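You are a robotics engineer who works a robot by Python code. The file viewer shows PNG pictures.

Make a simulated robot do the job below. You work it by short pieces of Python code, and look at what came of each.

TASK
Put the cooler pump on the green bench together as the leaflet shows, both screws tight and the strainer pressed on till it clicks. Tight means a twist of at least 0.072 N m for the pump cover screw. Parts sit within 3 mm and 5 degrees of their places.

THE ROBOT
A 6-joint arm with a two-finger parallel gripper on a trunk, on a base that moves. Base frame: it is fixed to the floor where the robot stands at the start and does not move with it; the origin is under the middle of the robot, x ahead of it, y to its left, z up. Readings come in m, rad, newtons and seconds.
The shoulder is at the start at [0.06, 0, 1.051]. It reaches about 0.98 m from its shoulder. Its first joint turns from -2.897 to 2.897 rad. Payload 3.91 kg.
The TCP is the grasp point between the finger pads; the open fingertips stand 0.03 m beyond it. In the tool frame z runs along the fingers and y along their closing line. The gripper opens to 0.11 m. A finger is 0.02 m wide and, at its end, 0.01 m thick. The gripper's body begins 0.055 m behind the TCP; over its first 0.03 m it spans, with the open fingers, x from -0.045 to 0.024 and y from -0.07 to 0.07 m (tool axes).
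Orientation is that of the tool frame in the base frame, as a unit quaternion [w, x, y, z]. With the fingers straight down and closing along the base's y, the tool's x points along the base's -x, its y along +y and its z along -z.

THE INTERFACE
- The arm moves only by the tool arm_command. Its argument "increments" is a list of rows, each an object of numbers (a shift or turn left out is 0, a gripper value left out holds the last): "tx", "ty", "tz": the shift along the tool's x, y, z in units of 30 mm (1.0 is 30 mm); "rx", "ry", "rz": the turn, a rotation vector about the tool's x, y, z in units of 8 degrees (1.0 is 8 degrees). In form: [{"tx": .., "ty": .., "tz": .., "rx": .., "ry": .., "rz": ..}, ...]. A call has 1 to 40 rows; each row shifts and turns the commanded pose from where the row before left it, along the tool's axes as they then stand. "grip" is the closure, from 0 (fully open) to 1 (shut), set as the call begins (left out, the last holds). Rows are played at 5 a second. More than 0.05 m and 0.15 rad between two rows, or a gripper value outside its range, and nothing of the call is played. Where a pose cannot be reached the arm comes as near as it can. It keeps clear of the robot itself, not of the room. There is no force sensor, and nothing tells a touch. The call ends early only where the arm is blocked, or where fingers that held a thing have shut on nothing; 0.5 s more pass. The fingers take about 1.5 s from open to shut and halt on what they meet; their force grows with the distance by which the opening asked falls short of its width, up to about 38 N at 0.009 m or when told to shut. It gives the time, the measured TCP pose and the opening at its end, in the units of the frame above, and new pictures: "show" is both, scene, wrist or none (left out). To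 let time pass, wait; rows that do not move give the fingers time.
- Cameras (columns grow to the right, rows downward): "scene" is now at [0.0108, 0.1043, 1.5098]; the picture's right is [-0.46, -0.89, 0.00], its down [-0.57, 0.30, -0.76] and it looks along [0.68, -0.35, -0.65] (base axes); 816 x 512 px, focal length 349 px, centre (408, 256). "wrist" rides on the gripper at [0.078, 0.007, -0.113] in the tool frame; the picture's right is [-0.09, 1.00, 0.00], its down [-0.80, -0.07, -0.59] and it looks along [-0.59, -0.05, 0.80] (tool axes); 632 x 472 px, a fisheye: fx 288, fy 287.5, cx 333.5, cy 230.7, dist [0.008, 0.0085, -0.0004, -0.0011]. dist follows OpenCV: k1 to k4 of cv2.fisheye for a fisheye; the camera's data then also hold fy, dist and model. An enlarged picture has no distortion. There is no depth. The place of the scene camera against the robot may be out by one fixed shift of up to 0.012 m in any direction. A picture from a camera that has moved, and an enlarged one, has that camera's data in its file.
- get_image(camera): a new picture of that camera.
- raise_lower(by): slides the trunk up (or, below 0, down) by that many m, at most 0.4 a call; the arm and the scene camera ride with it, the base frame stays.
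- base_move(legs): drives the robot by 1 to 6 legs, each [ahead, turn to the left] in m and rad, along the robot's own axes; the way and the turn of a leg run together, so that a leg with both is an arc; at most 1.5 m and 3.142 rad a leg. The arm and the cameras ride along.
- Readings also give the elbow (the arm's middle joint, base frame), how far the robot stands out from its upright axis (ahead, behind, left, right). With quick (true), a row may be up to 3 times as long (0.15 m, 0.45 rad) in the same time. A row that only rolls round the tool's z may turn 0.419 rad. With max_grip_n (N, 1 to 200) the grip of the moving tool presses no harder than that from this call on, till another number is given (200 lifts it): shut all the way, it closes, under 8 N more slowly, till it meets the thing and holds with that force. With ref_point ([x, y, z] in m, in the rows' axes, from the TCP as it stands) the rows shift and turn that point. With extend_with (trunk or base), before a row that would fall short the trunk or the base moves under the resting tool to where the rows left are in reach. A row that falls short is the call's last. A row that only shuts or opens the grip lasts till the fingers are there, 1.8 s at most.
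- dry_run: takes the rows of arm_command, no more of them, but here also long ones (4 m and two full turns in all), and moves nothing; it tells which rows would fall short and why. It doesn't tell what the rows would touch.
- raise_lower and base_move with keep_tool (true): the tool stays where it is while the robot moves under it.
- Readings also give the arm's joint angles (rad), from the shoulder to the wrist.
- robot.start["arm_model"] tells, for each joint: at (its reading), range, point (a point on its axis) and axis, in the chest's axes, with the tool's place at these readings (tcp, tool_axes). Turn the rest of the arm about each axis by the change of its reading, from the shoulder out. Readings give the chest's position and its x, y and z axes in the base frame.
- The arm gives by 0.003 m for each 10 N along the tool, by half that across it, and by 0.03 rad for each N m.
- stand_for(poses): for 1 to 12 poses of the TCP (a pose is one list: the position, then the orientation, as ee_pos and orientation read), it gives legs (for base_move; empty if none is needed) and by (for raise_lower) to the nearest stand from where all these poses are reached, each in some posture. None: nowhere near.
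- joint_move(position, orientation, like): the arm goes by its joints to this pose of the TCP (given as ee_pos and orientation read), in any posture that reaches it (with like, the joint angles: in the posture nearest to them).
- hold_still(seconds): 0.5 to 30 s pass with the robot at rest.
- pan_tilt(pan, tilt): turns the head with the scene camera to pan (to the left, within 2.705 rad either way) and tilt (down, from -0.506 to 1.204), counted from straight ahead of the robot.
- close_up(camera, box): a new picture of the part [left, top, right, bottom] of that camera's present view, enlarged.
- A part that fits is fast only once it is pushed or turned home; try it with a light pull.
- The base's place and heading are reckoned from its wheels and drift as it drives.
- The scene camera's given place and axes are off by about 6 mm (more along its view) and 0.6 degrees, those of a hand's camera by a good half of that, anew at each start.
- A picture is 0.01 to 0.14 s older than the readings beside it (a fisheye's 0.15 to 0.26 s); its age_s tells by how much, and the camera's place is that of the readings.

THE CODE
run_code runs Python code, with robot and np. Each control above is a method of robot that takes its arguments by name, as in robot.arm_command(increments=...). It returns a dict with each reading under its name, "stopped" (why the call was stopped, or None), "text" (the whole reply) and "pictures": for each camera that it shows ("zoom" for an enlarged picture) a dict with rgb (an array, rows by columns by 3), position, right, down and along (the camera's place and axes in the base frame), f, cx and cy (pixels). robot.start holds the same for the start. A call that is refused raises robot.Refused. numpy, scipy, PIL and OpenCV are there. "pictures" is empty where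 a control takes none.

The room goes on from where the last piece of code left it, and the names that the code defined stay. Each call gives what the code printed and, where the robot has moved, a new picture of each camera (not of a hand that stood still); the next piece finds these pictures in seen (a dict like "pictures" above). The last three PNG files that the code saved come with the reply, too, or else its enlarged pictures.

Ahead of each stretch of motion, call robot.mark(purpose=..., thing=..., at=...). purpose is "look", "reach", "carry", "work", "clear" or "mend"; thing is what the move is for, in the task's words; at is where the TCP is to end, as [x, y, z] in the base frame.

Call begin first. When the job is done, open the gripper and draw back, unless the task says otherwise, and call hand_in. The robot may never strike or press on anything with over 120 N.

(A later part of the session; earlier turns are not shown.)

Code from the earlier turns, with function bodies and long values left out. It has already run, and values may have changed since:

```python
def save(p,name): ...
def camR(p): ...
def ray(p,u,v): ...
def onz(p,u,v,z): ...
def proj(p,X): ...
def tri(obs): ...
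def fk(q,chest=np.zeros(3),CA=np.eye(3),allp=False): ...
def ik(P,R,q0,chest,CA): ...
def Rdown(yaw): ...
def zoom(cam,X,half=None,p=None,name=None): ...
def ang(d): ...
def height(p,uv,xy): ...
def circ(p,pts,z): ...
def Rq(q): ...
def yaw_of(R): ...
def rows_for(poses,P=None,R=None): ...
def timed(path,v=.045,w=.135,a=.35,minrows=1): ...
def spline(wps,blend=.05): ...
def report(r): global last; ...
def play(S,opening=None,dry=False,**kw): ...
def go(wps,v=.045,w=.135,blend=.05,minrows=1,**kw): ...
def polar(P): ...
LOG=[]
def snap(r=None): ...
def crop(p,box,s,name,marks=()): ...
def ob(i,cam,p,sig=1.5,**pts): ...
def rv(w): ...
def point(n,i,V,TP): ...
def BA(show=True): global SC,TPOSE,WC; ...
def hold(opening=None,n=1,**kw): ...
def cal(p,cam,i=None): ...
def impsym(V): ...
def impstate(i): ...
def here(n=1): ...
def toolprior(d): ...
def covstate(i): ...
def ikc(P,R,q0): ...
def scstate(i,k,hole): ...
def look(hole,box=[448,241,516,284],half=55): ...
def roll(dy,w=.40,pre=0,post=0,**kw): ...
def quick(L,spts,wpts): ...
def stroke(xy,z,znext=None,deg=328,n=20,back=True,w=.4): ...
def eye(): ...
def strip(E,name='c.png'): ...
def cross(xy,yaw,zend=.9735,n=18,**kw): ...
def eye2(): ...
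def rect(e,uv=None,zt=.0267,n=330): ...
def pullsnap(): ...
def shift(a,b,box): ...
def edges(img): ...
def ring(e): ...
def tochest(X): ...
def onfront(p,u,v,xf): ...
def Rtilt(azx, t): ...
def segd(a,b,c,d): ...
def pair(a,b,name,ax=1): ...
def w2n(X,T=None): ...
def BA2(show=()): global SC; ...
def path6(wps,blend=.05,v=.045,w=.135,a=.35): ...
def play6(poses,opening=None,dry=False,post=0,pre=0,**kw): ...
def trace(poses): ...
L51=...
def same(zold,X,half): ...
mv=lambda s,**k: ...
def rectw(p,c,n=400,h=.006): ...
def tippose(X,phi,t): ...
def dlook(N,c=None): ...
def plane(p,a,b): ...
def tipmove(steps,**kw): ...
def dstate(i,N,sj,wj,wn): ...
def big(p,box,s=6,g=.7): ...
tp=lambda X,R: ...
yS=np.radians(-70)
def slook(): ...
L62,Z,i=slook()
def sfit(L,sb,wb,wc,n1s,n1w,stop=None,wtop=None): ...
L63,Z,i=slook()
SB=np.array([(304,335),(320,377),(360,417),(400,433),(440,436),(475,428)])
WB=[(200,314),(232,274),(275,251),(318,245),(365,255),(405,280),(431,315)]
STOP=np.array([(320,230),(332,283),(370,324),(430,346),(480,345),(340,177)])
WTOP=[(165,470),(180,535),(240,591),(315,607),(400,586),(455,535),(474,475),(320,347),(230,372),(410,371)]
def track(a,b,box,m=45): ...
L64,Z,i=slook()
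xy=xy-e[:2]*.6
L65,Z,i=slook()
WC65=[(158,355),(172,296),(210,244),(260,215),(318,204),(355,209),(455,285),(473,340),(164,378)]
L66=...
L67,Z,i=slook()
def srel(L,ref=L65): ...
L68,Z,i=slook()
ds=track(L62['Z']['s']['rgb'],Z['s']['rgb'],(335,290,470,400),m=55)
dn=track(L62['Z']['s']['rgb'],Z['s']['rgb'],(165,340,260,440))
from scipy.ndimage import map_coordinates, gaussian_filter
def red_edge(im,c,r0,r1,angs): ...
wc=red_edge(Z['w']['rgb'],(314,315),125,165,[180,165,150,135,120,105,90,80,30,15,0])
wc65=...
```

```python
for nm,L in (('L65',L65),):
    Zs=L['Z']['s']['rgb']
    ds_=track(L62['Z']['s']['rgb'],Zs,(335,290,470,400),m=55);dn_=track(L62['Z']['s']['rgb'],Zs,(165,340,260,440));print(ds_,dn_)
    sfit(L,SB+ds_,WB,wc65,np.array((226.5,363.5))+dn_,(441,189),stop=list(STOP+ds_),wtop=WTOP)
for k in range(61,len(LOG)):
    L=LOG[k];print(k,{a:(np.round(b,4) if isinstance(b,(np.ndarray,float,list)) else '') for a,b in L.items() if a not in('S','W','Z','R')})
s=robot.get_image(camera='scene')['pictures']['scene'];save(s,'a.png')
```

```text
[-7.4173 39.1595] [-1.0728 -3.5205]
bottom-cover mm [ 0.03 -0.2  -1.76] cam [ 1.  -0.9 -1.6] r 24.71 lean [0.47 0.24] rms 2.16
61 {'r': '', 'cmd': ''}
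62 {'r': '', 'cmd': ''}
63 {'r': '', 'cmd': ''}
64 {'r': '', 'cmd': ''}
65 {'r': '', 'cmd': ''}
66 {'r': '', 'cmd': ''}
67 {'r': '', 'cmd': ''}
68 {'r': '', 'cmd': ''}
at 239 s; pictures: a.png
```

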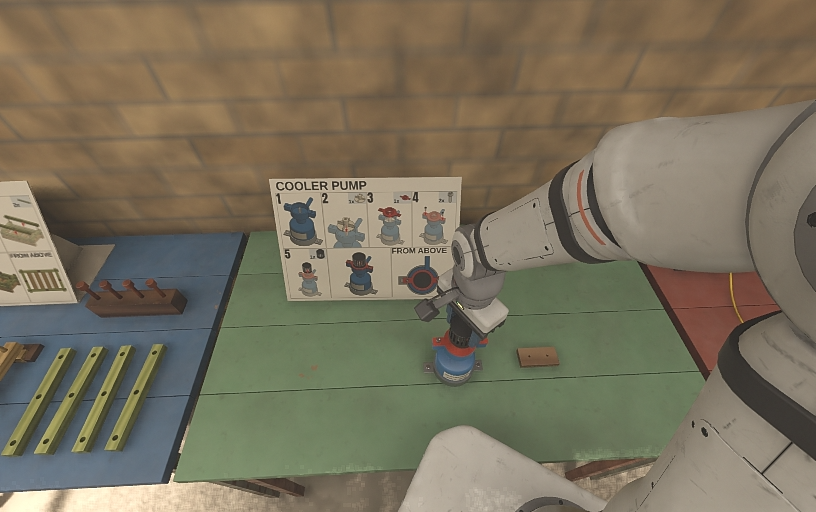

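```python
z=robot.close_up(camera='scene',box=[280,240,400,305])['pictures']['zoom'];save(z,'a.png')
z=robot.close_up(camera='scene',box=[370,240,470,305])['pictures']['zoom'];save(z,'b.png')
for k in range(61,len(LOG)):
    L=LOG[k];print(k,np.round(L['cmd']['P'],4),np.round(L['r']['ee_pos'],4),np.round(L['r']['orientation'],4),L['r']['opening'],((L['S']['position']-L51['S']['position'])*1e3).round(2))
```

```text
61 [ 0.9178 -0.5206  0.895 ] [ 0.9172 -0.5213  0.8954] [-0.001  0.575  0.818 -0.002] 0.0722 [-0.2  0.1  0. ]
62 [ 0.7524 -0.3483  1.007 ] [ 0.7528 -0.346   1.0042] [-0.002  0.574  0.819 -0.002] 0.0485 [-0.1  0.4 -0.1]
63 [ 0.7523 -0.3491  0.993 ] [ 0.7529 -0.3489  0.9999] [-0.002  0.573  0.819  0.   ] 0.0485 [-1.5 -0.1  0.3]
64 [ 0.7524 -0.3476  0.9965] [ 0.7511 -0.346   0.9973] [-0.002  0.574  0.819 -0.002] 0.0485 [-0.3  0.3  0. ]
65 [ 0.7526 -0.3478  0.976 ] [ 0.7509 -0.3471  0.9864] [-0.001  0.574  0.819  0.   ] 0.0485 [-2.1  0.9  0.3]
66 [ 0.7526 -0.3478  0.9888] [ 0.7515 -0.3468  0.9894] [-0.002  0.574  0.819 -0.001] 0.0485 [0.  0.5 0. ]
67 [ 0.7526 -0.3478  1.0012] [ 0.7523 -0.3473  1.0023] [-0.002  0.574  0.819 -0.002] 0.0485 [-0.1  0.3  0. ]
68 [ 0.7526 -0.3478  1.0012] [ 0.7523 -0.3473  1.0023] [-0.002  0.574  0.819 -0.002] 0.0485 [-0.1  0.3  0. ]
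at 239 s; pictures: a.png, b.png
```

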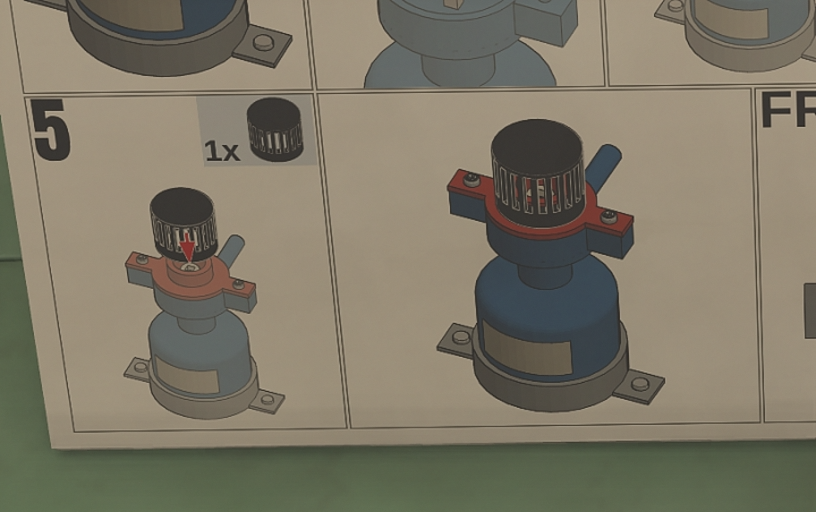

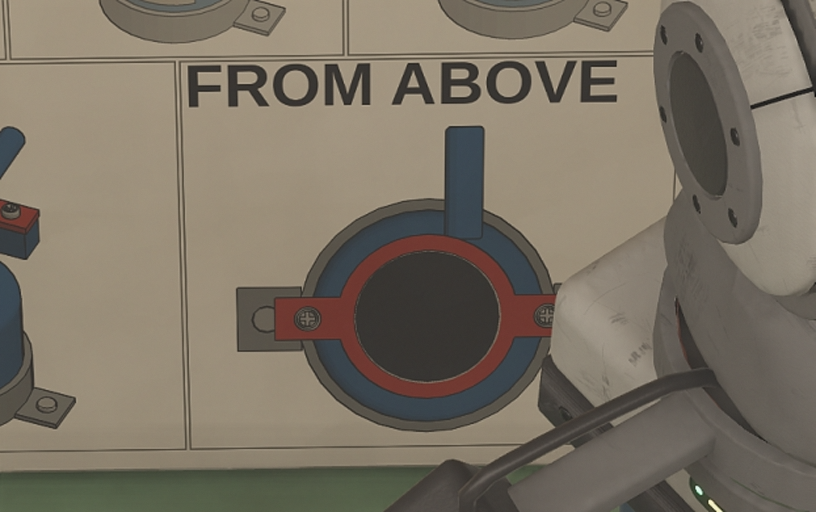

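```python
xy=np.array((0.7520,-0.3469))
robot.mark(purpose='mend',thing='strainer',at=[xy[0],xy[1],0.986])
r=play(np.array([(xy[0],xy[1],1.0006,yS)]*3))
def smeas():
    L,Z,i=slook()
    Zs=Z['s']['rgb']
    ds=track(L62['Z']['s']['rgb'],Zs,(335,290,470,400),m=55);dn=track(L62['Z']['s']['rgb'],Zs,(165,340,260,440))
    dw=track(L68['Z']['w']['rgb'],Z['w']['rgb'],(400,125,462,187),m=45)
    wc=red_edge(Z['w']['rgb'],(314,315+dw[1]*1.35),125,185,[180,165,150,135,120,105,90,80,30,15])
    print('ds',ds.round(1),'dn',dn.round(1),'dw',dw.round(1),'srel',srel(L).round(2))
    sfit(L,SB+ds,WB,wc,np.array((226.5,363.5))+dn,np.array((431,156.5))+dw,stop=list(STOP+ds),wtop=WTOP)
    return L
L69=smeas()
```

```text
t 239.2 pos [0.7522, -0.3455, 1.0016] err mm [0.2 1.4 1. ] rot err [-0.001   0.0056 -0.0009] yaw -70.05 open 0.0485 q [-0.803, 0.187, 0.0, 2.379, -0.003, 0.579, 1.234] chest [0.3661, -0.3066, 1.1094] stopped None
stop 69 sway [-0.2  0.3  0. ]
ds [ 5.1 10.1] dn [-0.5 -0.1] dw [4.3 4.5] srel [ 12.35 -32.12]
bottom-cover mm [-0.29 -0.73 14.58] cam [ 0.4 -2.  -1.8] r 24.42 lean [0.17 0.53] rms 1.59
at 239 s; pictures: scene, wrist, a.png, b.png
```

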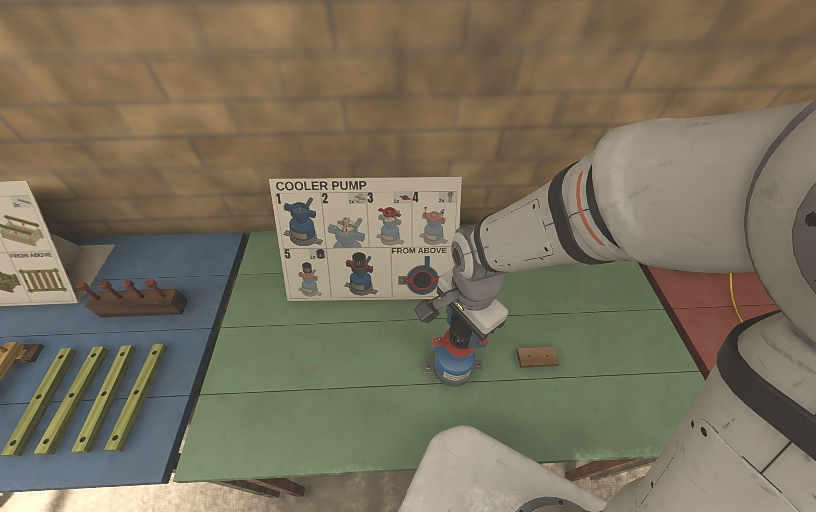

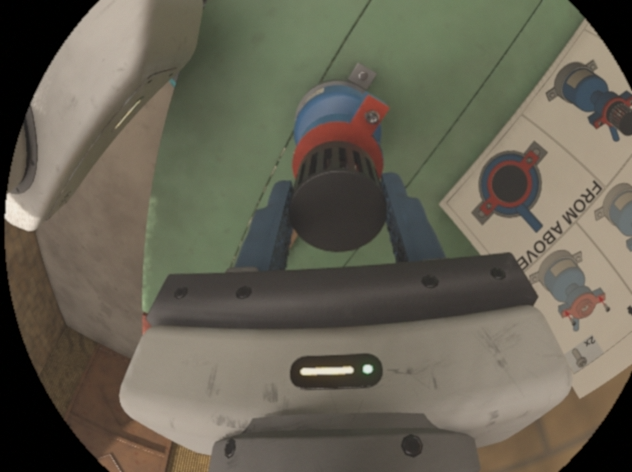

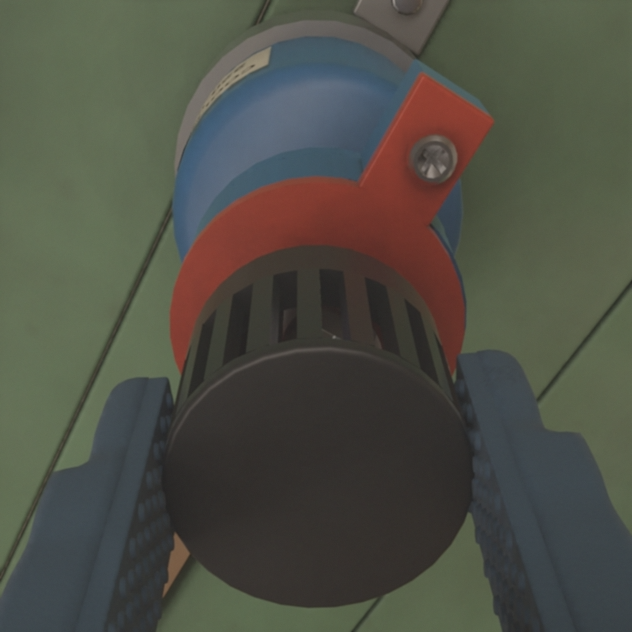

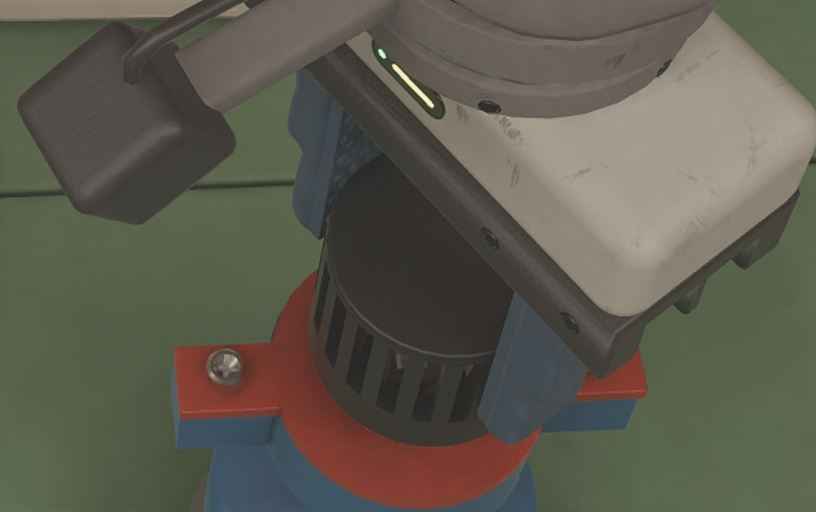

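```python
xy=np.array((0.7522,-0.3466))
zs=[1.000,0.999,0.998,0.9968,0.9955,0.994,0.993,0.993,0.993]
r=play(np.array([(xy[0],xy[1],z,yS) for z in zs]))
L70=smeas()
```

```text
t 241.1 pos [0.7512, -0.3456, 0.9955] err mm [-1.   1.   2.5] rot err [-0.001   0.0056 -0.0009] yaw -70.05 open 0.0485 q [-0.806, 0.201, 0.0, 2.384, -0.003, 0.559, 1.237] chest [0.3661, -0.3066, 1.1094] stopped None
stop 70 sway [-0.1  0.3  0. ]
ds [-2.8 24.9] dn [-0.5 -0. ] dw [ 5.8 19.7] srel [  4.25 -17.48]
bottom-cover mm [-0.24  0.2   7.92] cam [ 0.3 -1.7 -2.7] r 24.55 lean [0.31 0.4 ] rms 1.77
at 241 s; pictures: scene, wrist, a.png, b.png
```

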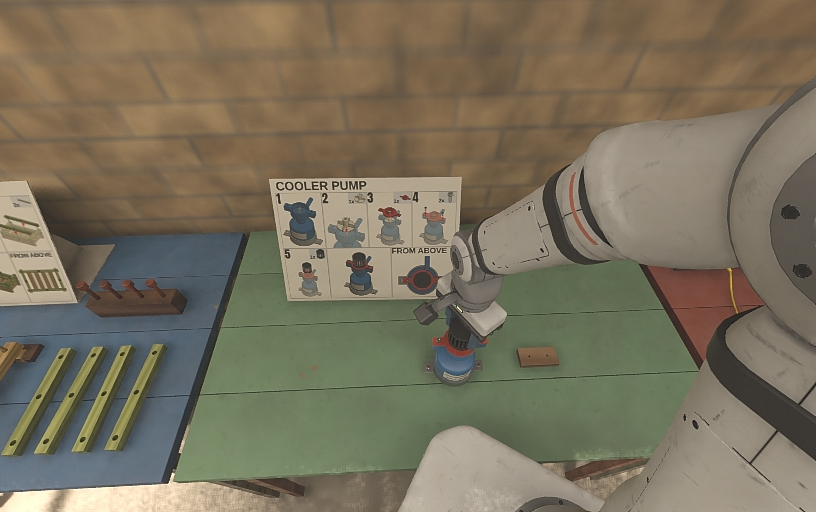

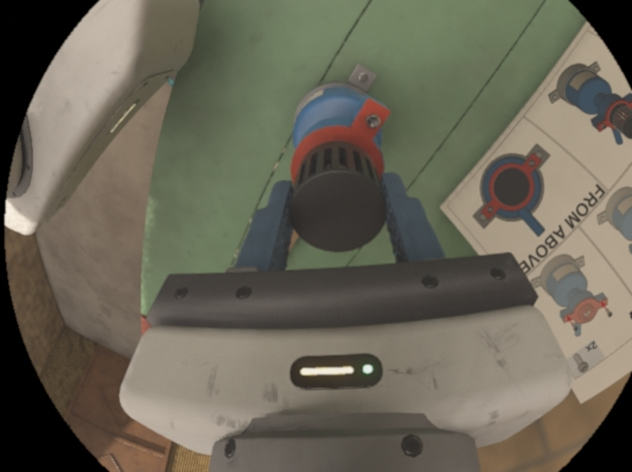

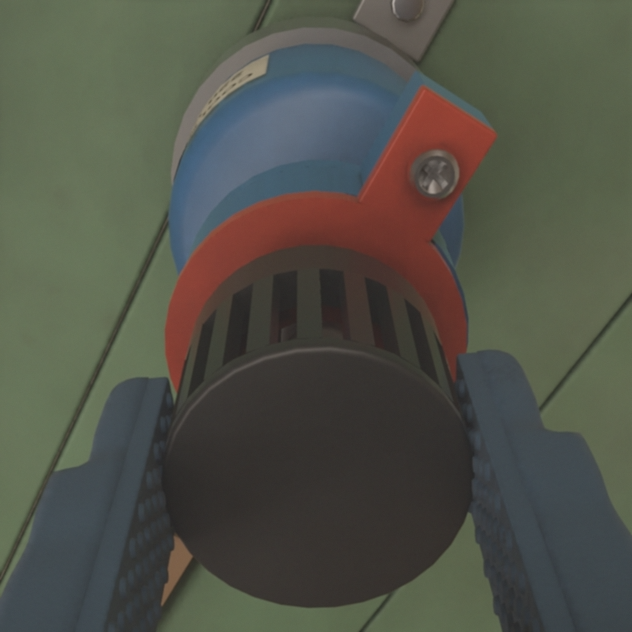

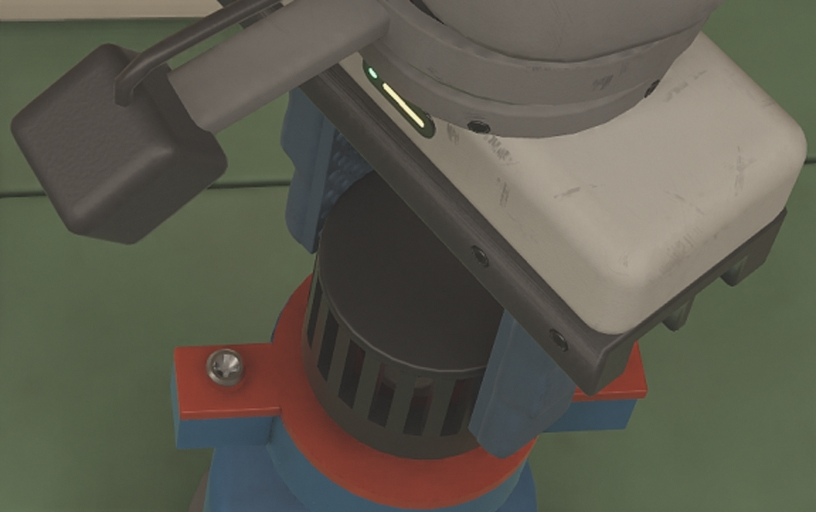

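```python
robot.mark(purpose='work',thing='strainer',at=[xy[0],xy[1],0.986])
xy=np.array((0.7525,-0.3469))
zs=[0.9915,0.990,0.9885,0.987,0.9855,0.984,0.983,0.982,0.982,0.982]
r=play(np.array([(xy[0],xy[1],z,yS) for z in zs]))
L71=smeas()
```

```text
t 243.2 pos [0.7509, -0.346, 0.9862] err mm [-1.6  0.9  4.2] rot err [-0.0016  0.0011 -0.0009] yaw -70.05 open 0.0485 q [-0.805, 0.225, 0.0, 2.389, -0.003, 0.529, 1.236] chest [0.365, -0.3069, 1.1103] stopped None
stop 71 sway [-1.   0.3  0.1]
ds [-8.2 41.3] dn [-1.3 -1.2] dw [11.2 32.6] srel [-0.28 -0.02]
bottom-cover mm [-0.02 -0.02 -1.58] cam [ 1.  -1.5 -2.1] r 24.63 lean [0.49 0.34] rms 2.14
at 243 s; pictures: scene, wrist, a.png, b.png
```

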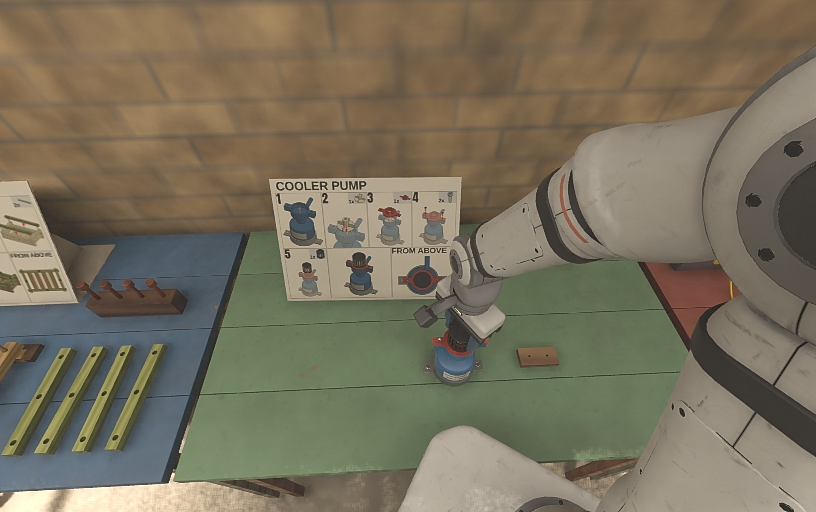

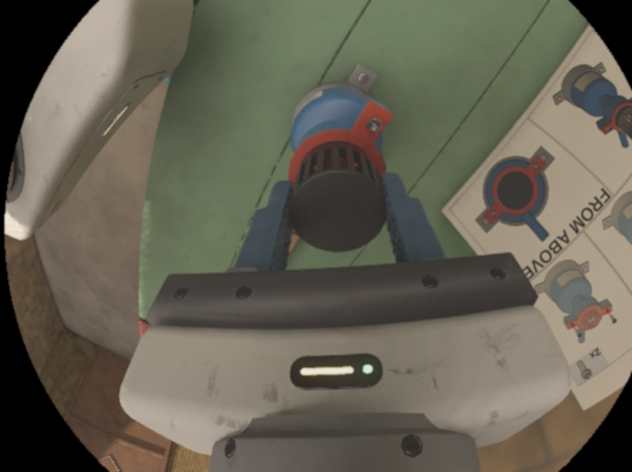

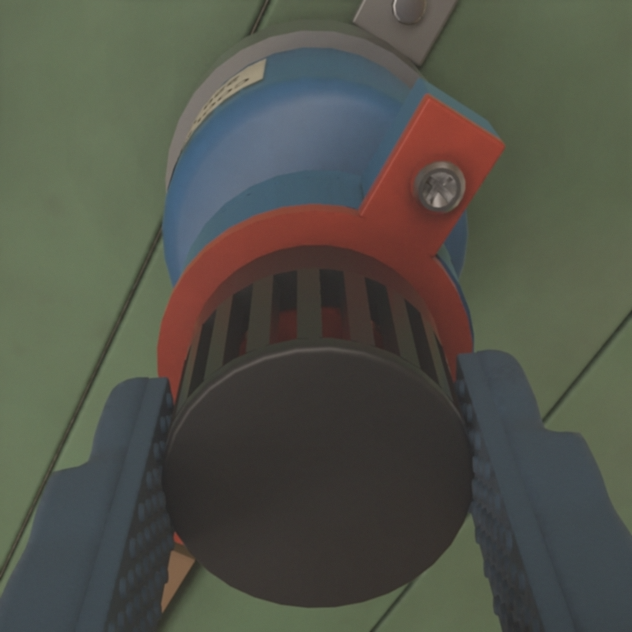

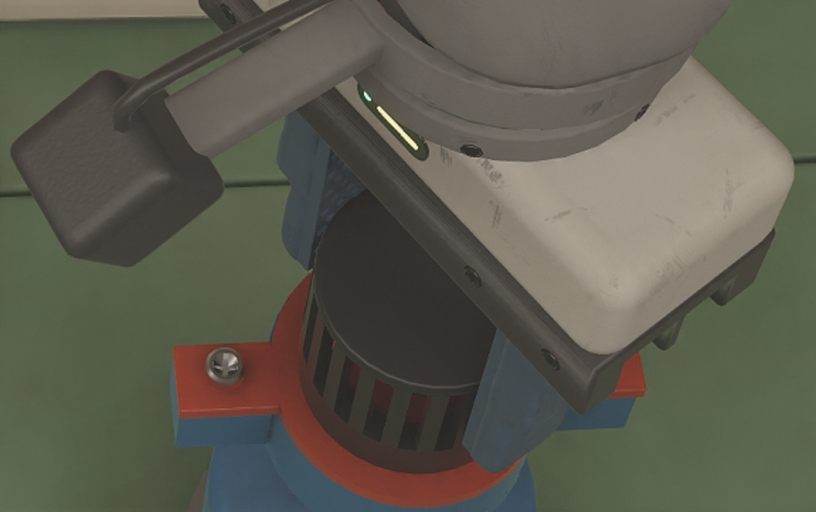

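```python
zs=[0.980,0.978,0.976,0.974,0.9725,0.9725,0.9725]
r=play(np.array([(xy[0],xy[1],z,yS) for z in zs]))
L72=smeas()
print('in hand',track(L71['Z']['w']['rgb'],L72['Z']['w']['rgb'],(230,320,410,400),m=20))
```

```text
t 244.7 pos [0.7508, -0.346, 0.9862] err mm [-1.7  0.9 13.7] rot err [-0.0016  0.0011 -0.0009] yaw -70.05 open 0.0485 q [-0.805, 0.229, 0.0, 2.386, -0.003, 0.527, 1.236] chest [0.3634, -0.306, 1.1105] stopped None
stop 72 sway [-3.   0.5  0.4]
ds [-9.6 37.6] dn [-2.9 -4.9] dw [11.1 32.7] srel [-0.33  0.13]
bottom-cover mm [-0.03 -0.11 -1.6 ] cam [ 1.1 -1.4 -1.9] r 24.67 lean [0.46 0.32] rms 2.12
in hand [-0.0604  0.0267]
at 245 s; pictures: scene, wrist, a.png, b.png
```

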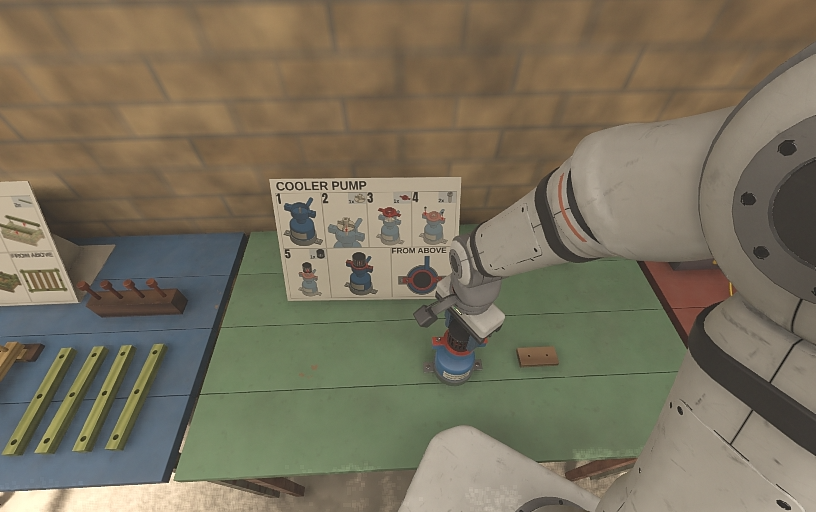

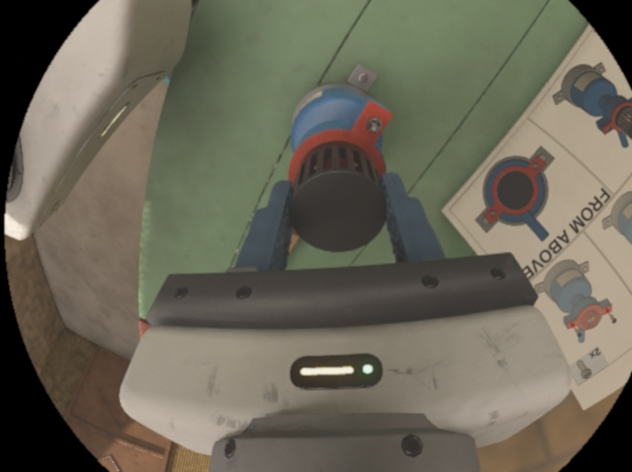

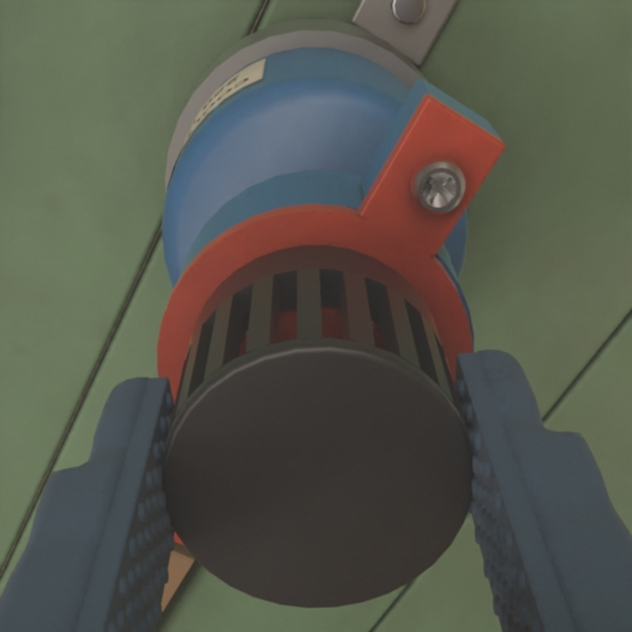

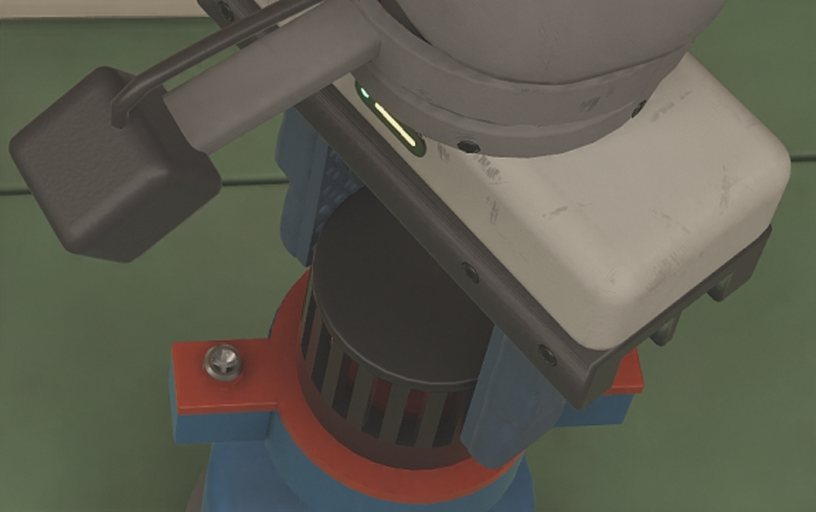

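```python
zs=[0.9755,0.979,0.982,0.984,0.9855,0.9865,0.9872,0.9876,0.9876,0.9876]
r=play(np.array([(xy[0],xy[1],z,yS) for z in zs]))
L73=smeas()
print('in hand',track(L71['Z']['w']['rgb'],L73['Z']['w']['rgb'],(230,320,410,400),m=20))
```

```text
t 246.8 pos [0.752, -0.3468, 0.9901] err mm [-0.5  0.1  2.5] rot err [ 0.0007  0.0044 -0.0009] yaw -70.05 open 0.0485 q [-0.801, 0.215, 0.0, 2.386, 0.0, 0.543, 1.23] chest [0.3656, -0.3063, 1.1094] stopped None
stop 73 sway [-0.2  0.5  0. ]
ds [-2.  32.9] dn [-0.1 -0. ] dw [ 9.4 23.1] srel [ 4.57 -9.74]
bottom-cover mm [ 0.1  -0.61  2.54] cam [ 0.3 -1.1 -2. ] r 24.57 lean [0.44 0.34] rms 1.78
in hand [0.0645 0.029 ]
at 247 s; pictures: scene, wrist, a.png, b.png
```

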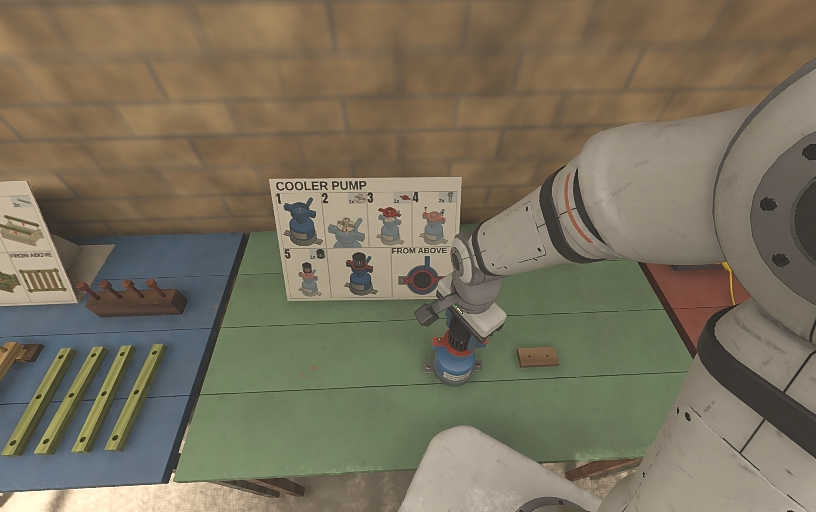

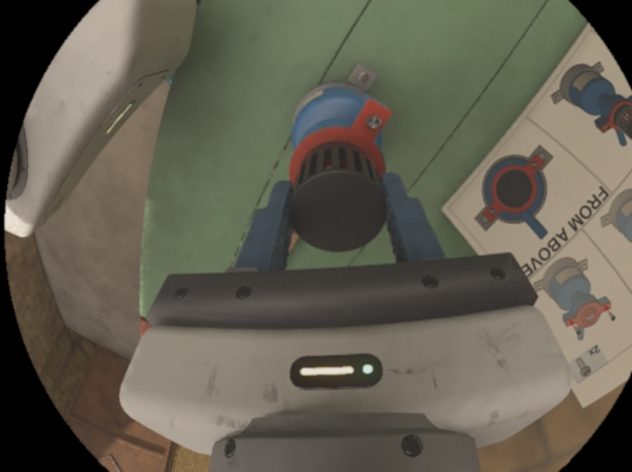

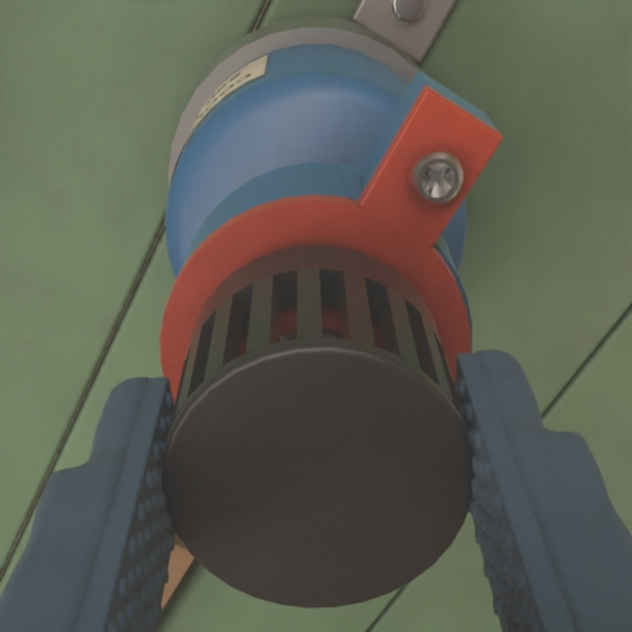

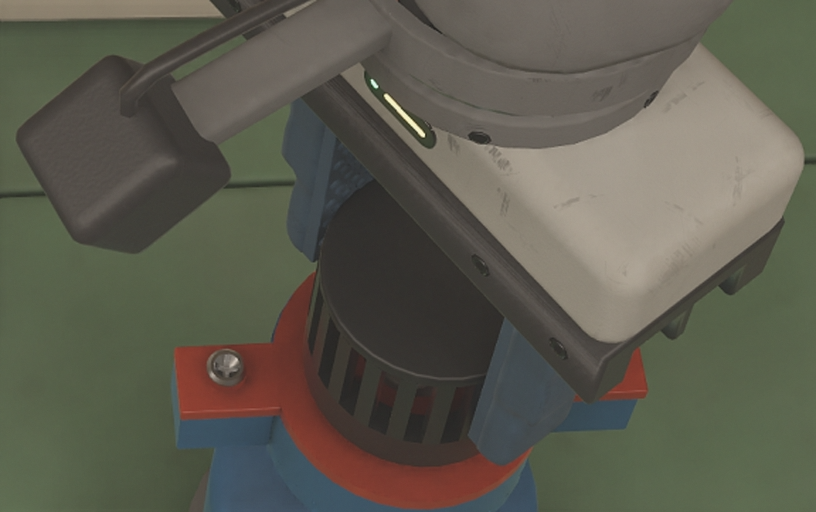

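```python
d=robot.dry_run(increments=[{'tx':0}]);print(d['text'][:600])
Ls={'62':L62,'63':LOG[63],'64':LOG[64],'65':L65,'66':LOG[66],'67':LOG[67],'68':L68,'69':L69,'70':L70,'71':L71,'72':L72,'73':L73}
for k,L in Ls.items():
    try:
        w=L['Z']['w']['rgb'];s=L['Z']['s']['rgb']
        print(k,'cmd',L['cmd']['P'].round(4),'pos',np.round(L['r']['ee_pos'],4),'screw',track(L71['Z']['w']['rgb'],w,(405,150,478,222),m=50).round(2),'foot',track(L71['Z']['w']['rgb'],w,(190,50,280,130),m=30).round(2),
          'dn',track(L68['Z']['s']['rgb'],s,(165,340,260,440)).round(2),'srel',srel(L,L71).round(2),'sway',((L['S']['position']-L68['S']['position'])*1e3).round(2),(np.array(L['S']['along'])-L68['S']['along']).round(5))
    except Exception as e: print(k,e)
```

```text
every row is in reach
62 cmd [ 0.7524 -0.3483  1.007 ] pos [ 0.7528 -0.346   1.0042] screw [-16.1  -30.29] foot [  2.56 -14.32] dn [0.52 0.02] srel [  6.91 -42.56] sway [ 0.   0.1 -0.1] [ 0.     -0.0001  0.    ]
63 cmd [ 0.7523 -0.3491  0.993 ] pos [ 0.7529 -0.3489  0.9999] screw [ -6.29 -33.73] foot [  4.16 -17.96] dn [-2.32 -1.86] srel [ 16.25 -33.16] sway [-1.4 -0.4  0.3] [0.0008 0.0002 0.0006]
64 cmd [ 0.7524 -0.3476  0.9965] pos [ 0.7511 -0.346   0.9973] screw [ -8.52 -17.51] foot [ 3.25 -7.75] dn [-0.01 -0.16] srel [  5.65 -24.02] sway [-0.2  0.   0. ] [ 0.0001 -0.0001  0.0001]
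65 cmd [ 0.7526 -0.3478  0.976 ] pos [ 0.7509 -0.3471  0.9864] screw [-0.02 -0.14] foot [-0.13  0.03] dn [-0.39 -3.5 ] srel [0.29 0.02] sway [-2.   0.6  0.3] [ 0.0011 -0.0004  0.0009]
66 cmd [ 0.7526 -0.3478  0.9888] pos [ 0.7515 -0.3468  0.9894] screw [-0.36 -9.08] foot [ 2.96 -4.  ] dn [0.48 0.15] srel [ 5.34 -8.5 ] sway [0.1 0.2 0. ] [ 0.     -0.0001  0.    ]
67 cmd [ 0.7526 -0.3478  1.0012] pos [ 0.7523 -0.3473  1.0023] screw [-11.11 -32.57] foot [  4.38 -16.68] dn [0.01 0.  ] srel [ 12.95 -39.32] sway [0. 0. 0.] [0. 0. 0.]
68 cmd [ 0.7526 -0.3478  1.0012] pos [ 0.7523 -0.3473  1.0023] screw [-11.11 -32.56] foot [  4.38 -16.68] dn [0. 0.] srel [ 12.96 -39.31] sway [0. 0. 0.] [0. 0. 0.]
69 cmd [ 0.752  -0.3469  1.0006] pos [ 0.7522 -0.3455  1.0016] screw [ -6.92 -28.01] foot [  6.62 -14.23] dn [ 0.01 -0.07] srel [ 12.62 -32.44] sway [-0.1  0.   0. ] [0.0001 0.     0.0001]
70 cmd [ 0.7522 -0.3466  0.993 ] pos [ 0.7512 -0.3456  0.9955] screw [ -5.34 -12.86] foot [ 3.65 -5.29] dn [0.01 0.  ] srel [  4.57 -17.7 ] sway [0. 0. 0.] [ 0.     -0.0001  0.    ]
71 cmd [ 0.7525 -0.3469  0.982 ] pos [ 0.7509 -0.346   0.9862] screw [-0.  0.] foot [0. 0.] dn [-0.81 -1.32] srel [0. 0.] sway [-0.9  0.   0.1] [ 0.0005 -0.0001  0.0004]
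72 cmd [ 0.7525 -0.3469  0.9725] pos [ 0.7508 -0.346   0.9862] screw [-0.04  0.05] foot [-0.72  0.13] dn [-2.4  -4.93] srel [-0.44 -0.11] sway [-2.9  0.2  0.4] [ 0.0016 -0.0001  0.0013]
73 cmd [ 0.7525 -0.3469  0.9876] pos [ 0.752  -0.3468  0.9901] screw [-1.86 -9.45] foot [ 1.54 -4.49] dn [ 0.31 -0.05] srel [ 4.93 -9.69] sway [-0.1  0.2  0. ] [ 0.0001 -0.0001  0.0001]
at 247 s; pictures: scene, wrist
```

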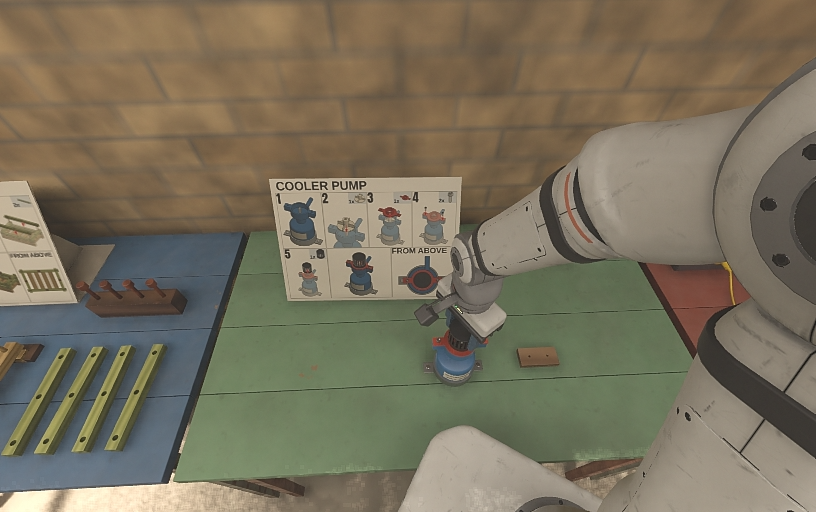

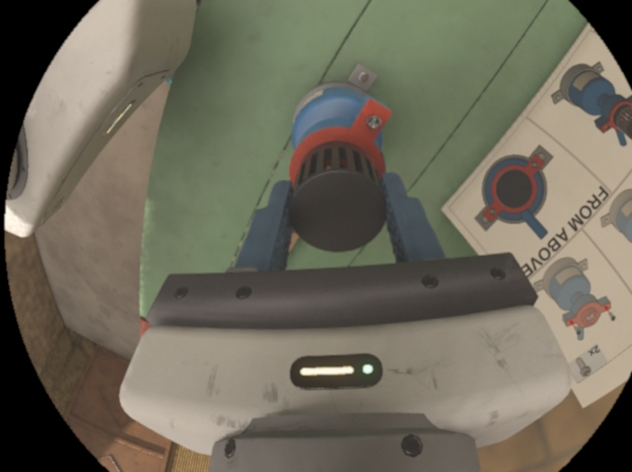

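```python
xy=np.array((0.7521,-0.3468))
robot.mark(purpose='mend',thing='strainer',at=[xy[0],xy[1],1.0006])
zs=[0.990,0.994,0.999,1.004,1.008,1.010,1.010,1.008,1.005,1.0025,1.0012,1.0006,1.0006,1.0006]
r=play(np.array([(xy[0],xy[1],z,yS) for z in zs]))
def fmeas():
    L=smeas();w=L['Z']['w']['rgb'];s=L['Z']['s']['rgb']
    print('vs seat: screw',track(L71['Z']['w']['rgb'],w,(405,150,478,222),m=50).round(2),'dn',track(L68['Z']['s']['rgb'],s,(165,340,260,440)).round(2),'srel',srel(L,L71).round(2),'sway',((L['S']['position']-L68['S']['position'])*1e3).round(2))
    return L
L74=fmeas()
```

```text
t 249.8 pos [0.7514, -0.3478, 1.001] err mm [-0.7 -1.   0.4] rot err [-0.001   0.0056 -0.0009] yaw -70.05 open 0.0485 q [-0.803, 0.185, 0.0, 2.381, -0.002, 0.578, 1.234] chest [0.3656, -0.3063, 1.1094] stopped None
stop 74 sway [-0.2  0.3  0. ]
ds [ 5.2 12.2] dn [-0.6 -0.1] dw [5.7 5.9] srel [ 12.49 -30.  ]
bottom-cover mm [-0.52 -0.73 14.06] cam [ 0.4 -0.9 -2.3] r 24.45 lean [0.17 0.49] rms 1.53
vs seat: screw [ -5.58 -26.58] dn [-0.04 -0.08] srel [ 12.73 -29.97] sway [-0.1  0.   0. ]
at 250 s; pictures: scene, wrist, a.png, b.png
```

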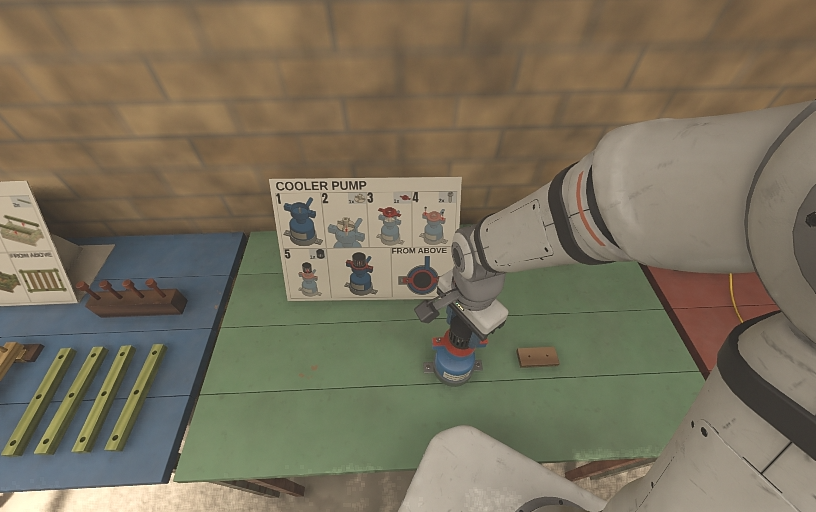

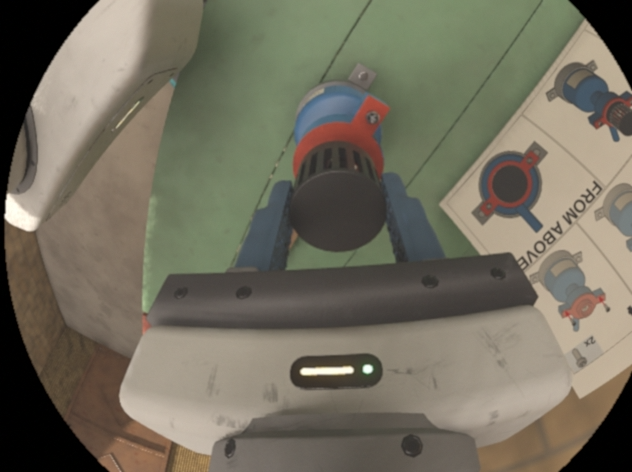

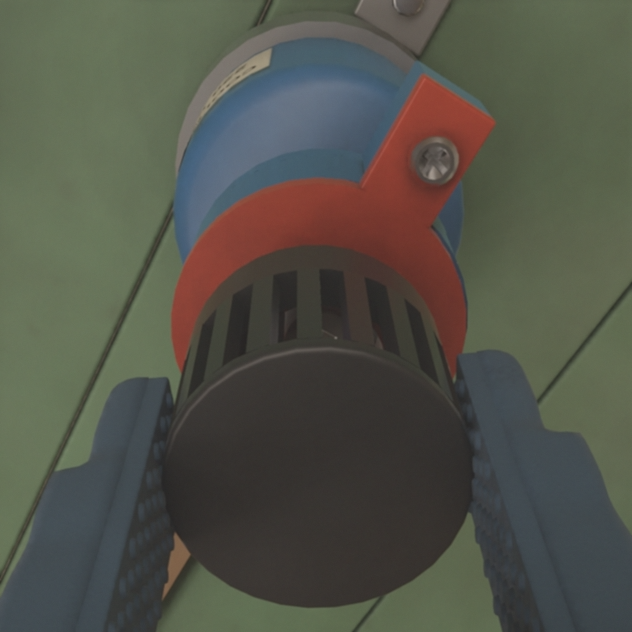

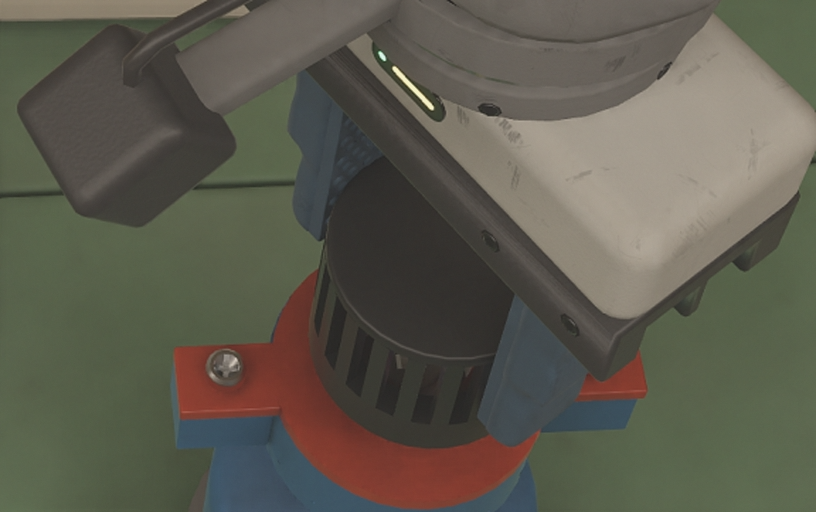

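```python
xy=np.array((0.7523,-0.3465))
robot.mark(purpose='work',thing='strainer',at=[xy[0],xy[1],0.986])
zs=[1.0004,0.9996,0.9985,0.997,0.995,0.993,0.991,0.9893,0.988,0.9875,0.9875,0.9875]
r=play(np.array([(xy[0],xy[1],z,yS) for z in zs]))
L75=fmeas()
```

```text
t 252.3 pos [0.753, -0.3458, 0.9898] err mm [0.7 0.7 2.3] rot err [-0.001   0.0056 -0.0009] yaw -70.05 open 0.0485 q [-0.805, 0.218, 0.0, 2.386, -0.003, 0.541, 1.236] chest [0.3657, -0.3064, 1.1094] stopped None
stop 75 sway [-0.2  0.3  0. ]
ds [-6.1 33.8] dn [-0.5 -0.1] dw [ 6.3 26.8] srel [ 0.92 -8.74]
bottom-cover mm [ 0.49 -0.08  1.63] cam [ 0.3 -1.  -1.5] r 24.59 lean [0.47 0.36] rms 1.94
vs seat: screw [-4.82 -5.81] dn [ 0.   -0.07] srel [ 0.67 -9.08] sway [-0.1  0.   0. ]
at 252 s; pictures: scene, wrist, a.png, b.png
```

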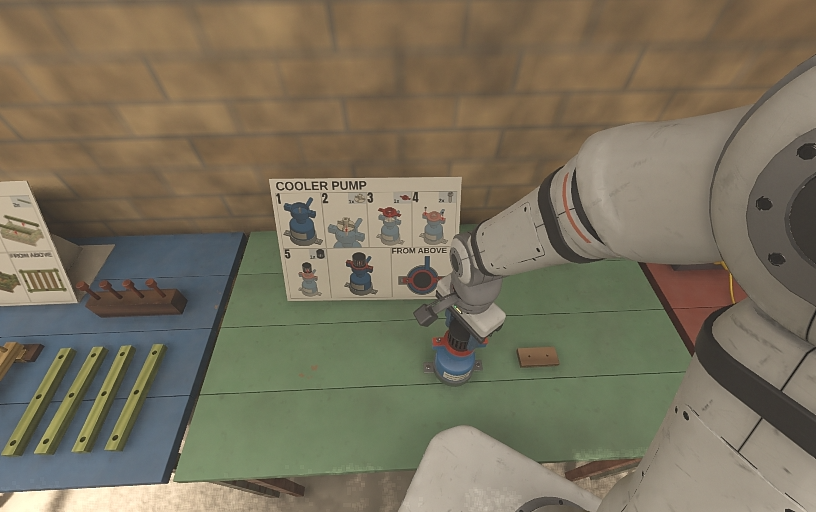

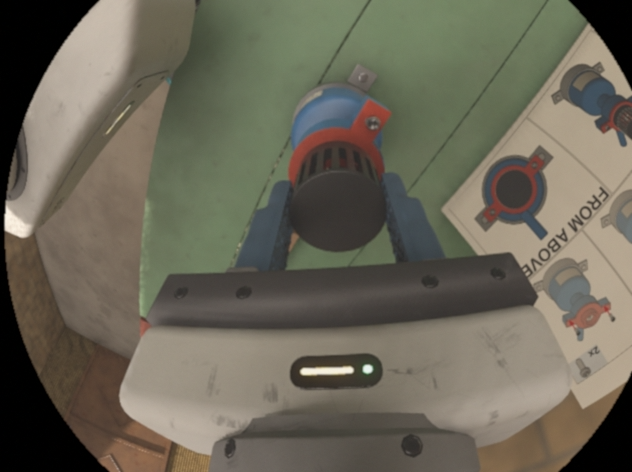

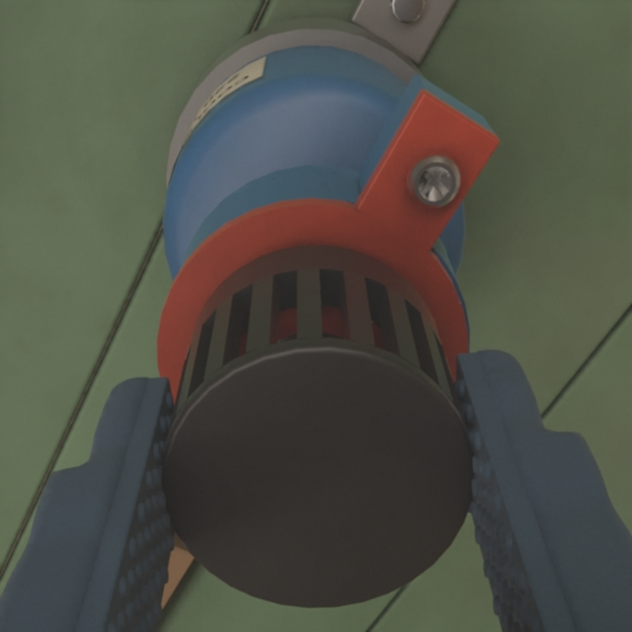

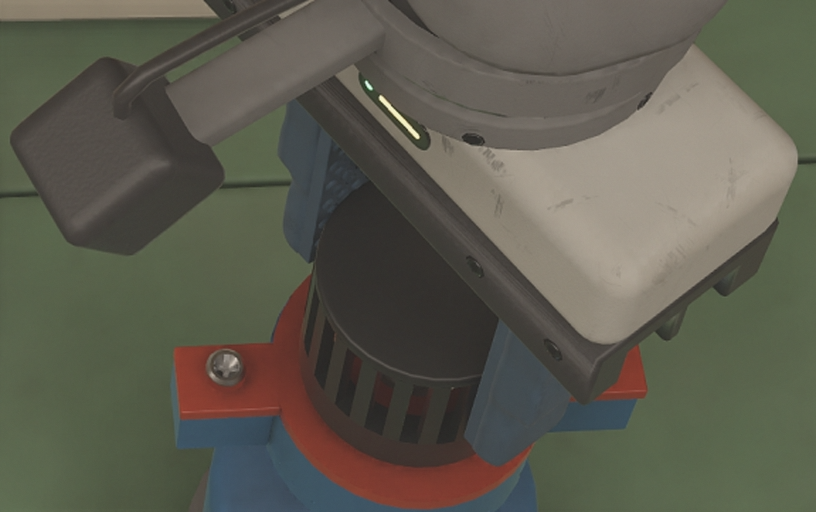

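```python
xy=np.array((0.7521,-0.3466))
zs=[0.9865,0.9857,0.9852,0.9852,0.9852]
r=play(np.array([(xy[0],xy[1],z,yS) for z in zs]))
L76=fmeas()
```

```text
t 253.4 pos [0.7516, -0.346, 0.9868] err mm [-0.5  0.6  1.6] rot err [-0.0005  0.0028 -0.0009] yaw -70.05 open 0.0485 q [-0.803, 0.222, 0.0, 2.389, -0.003, 0.532, 1.234] chest [0.3656, -0.3063, 1.1094] stopped None
stop 76 sway [-0.2  0.3  0. ]
ds [-4.4 39.9] dn [-0.5  0. ] dw [10.6 27.9] srel [ 2.67 -2.64]
bottom-cover mm [ 0.12 -0.68 -0.89] cam [ 0.5 -1.  -1.5] r 24.66 lean [0.49 0.3 ] rms 2.14
vs seat: screw [-0.6  -4.65] dn [ 0.01 -0.07] srel [ 2.43 -2.99] sway [-0.1  0.   0. ]
at 253 s; pictures: scene, wrist, a.png, b.png
```

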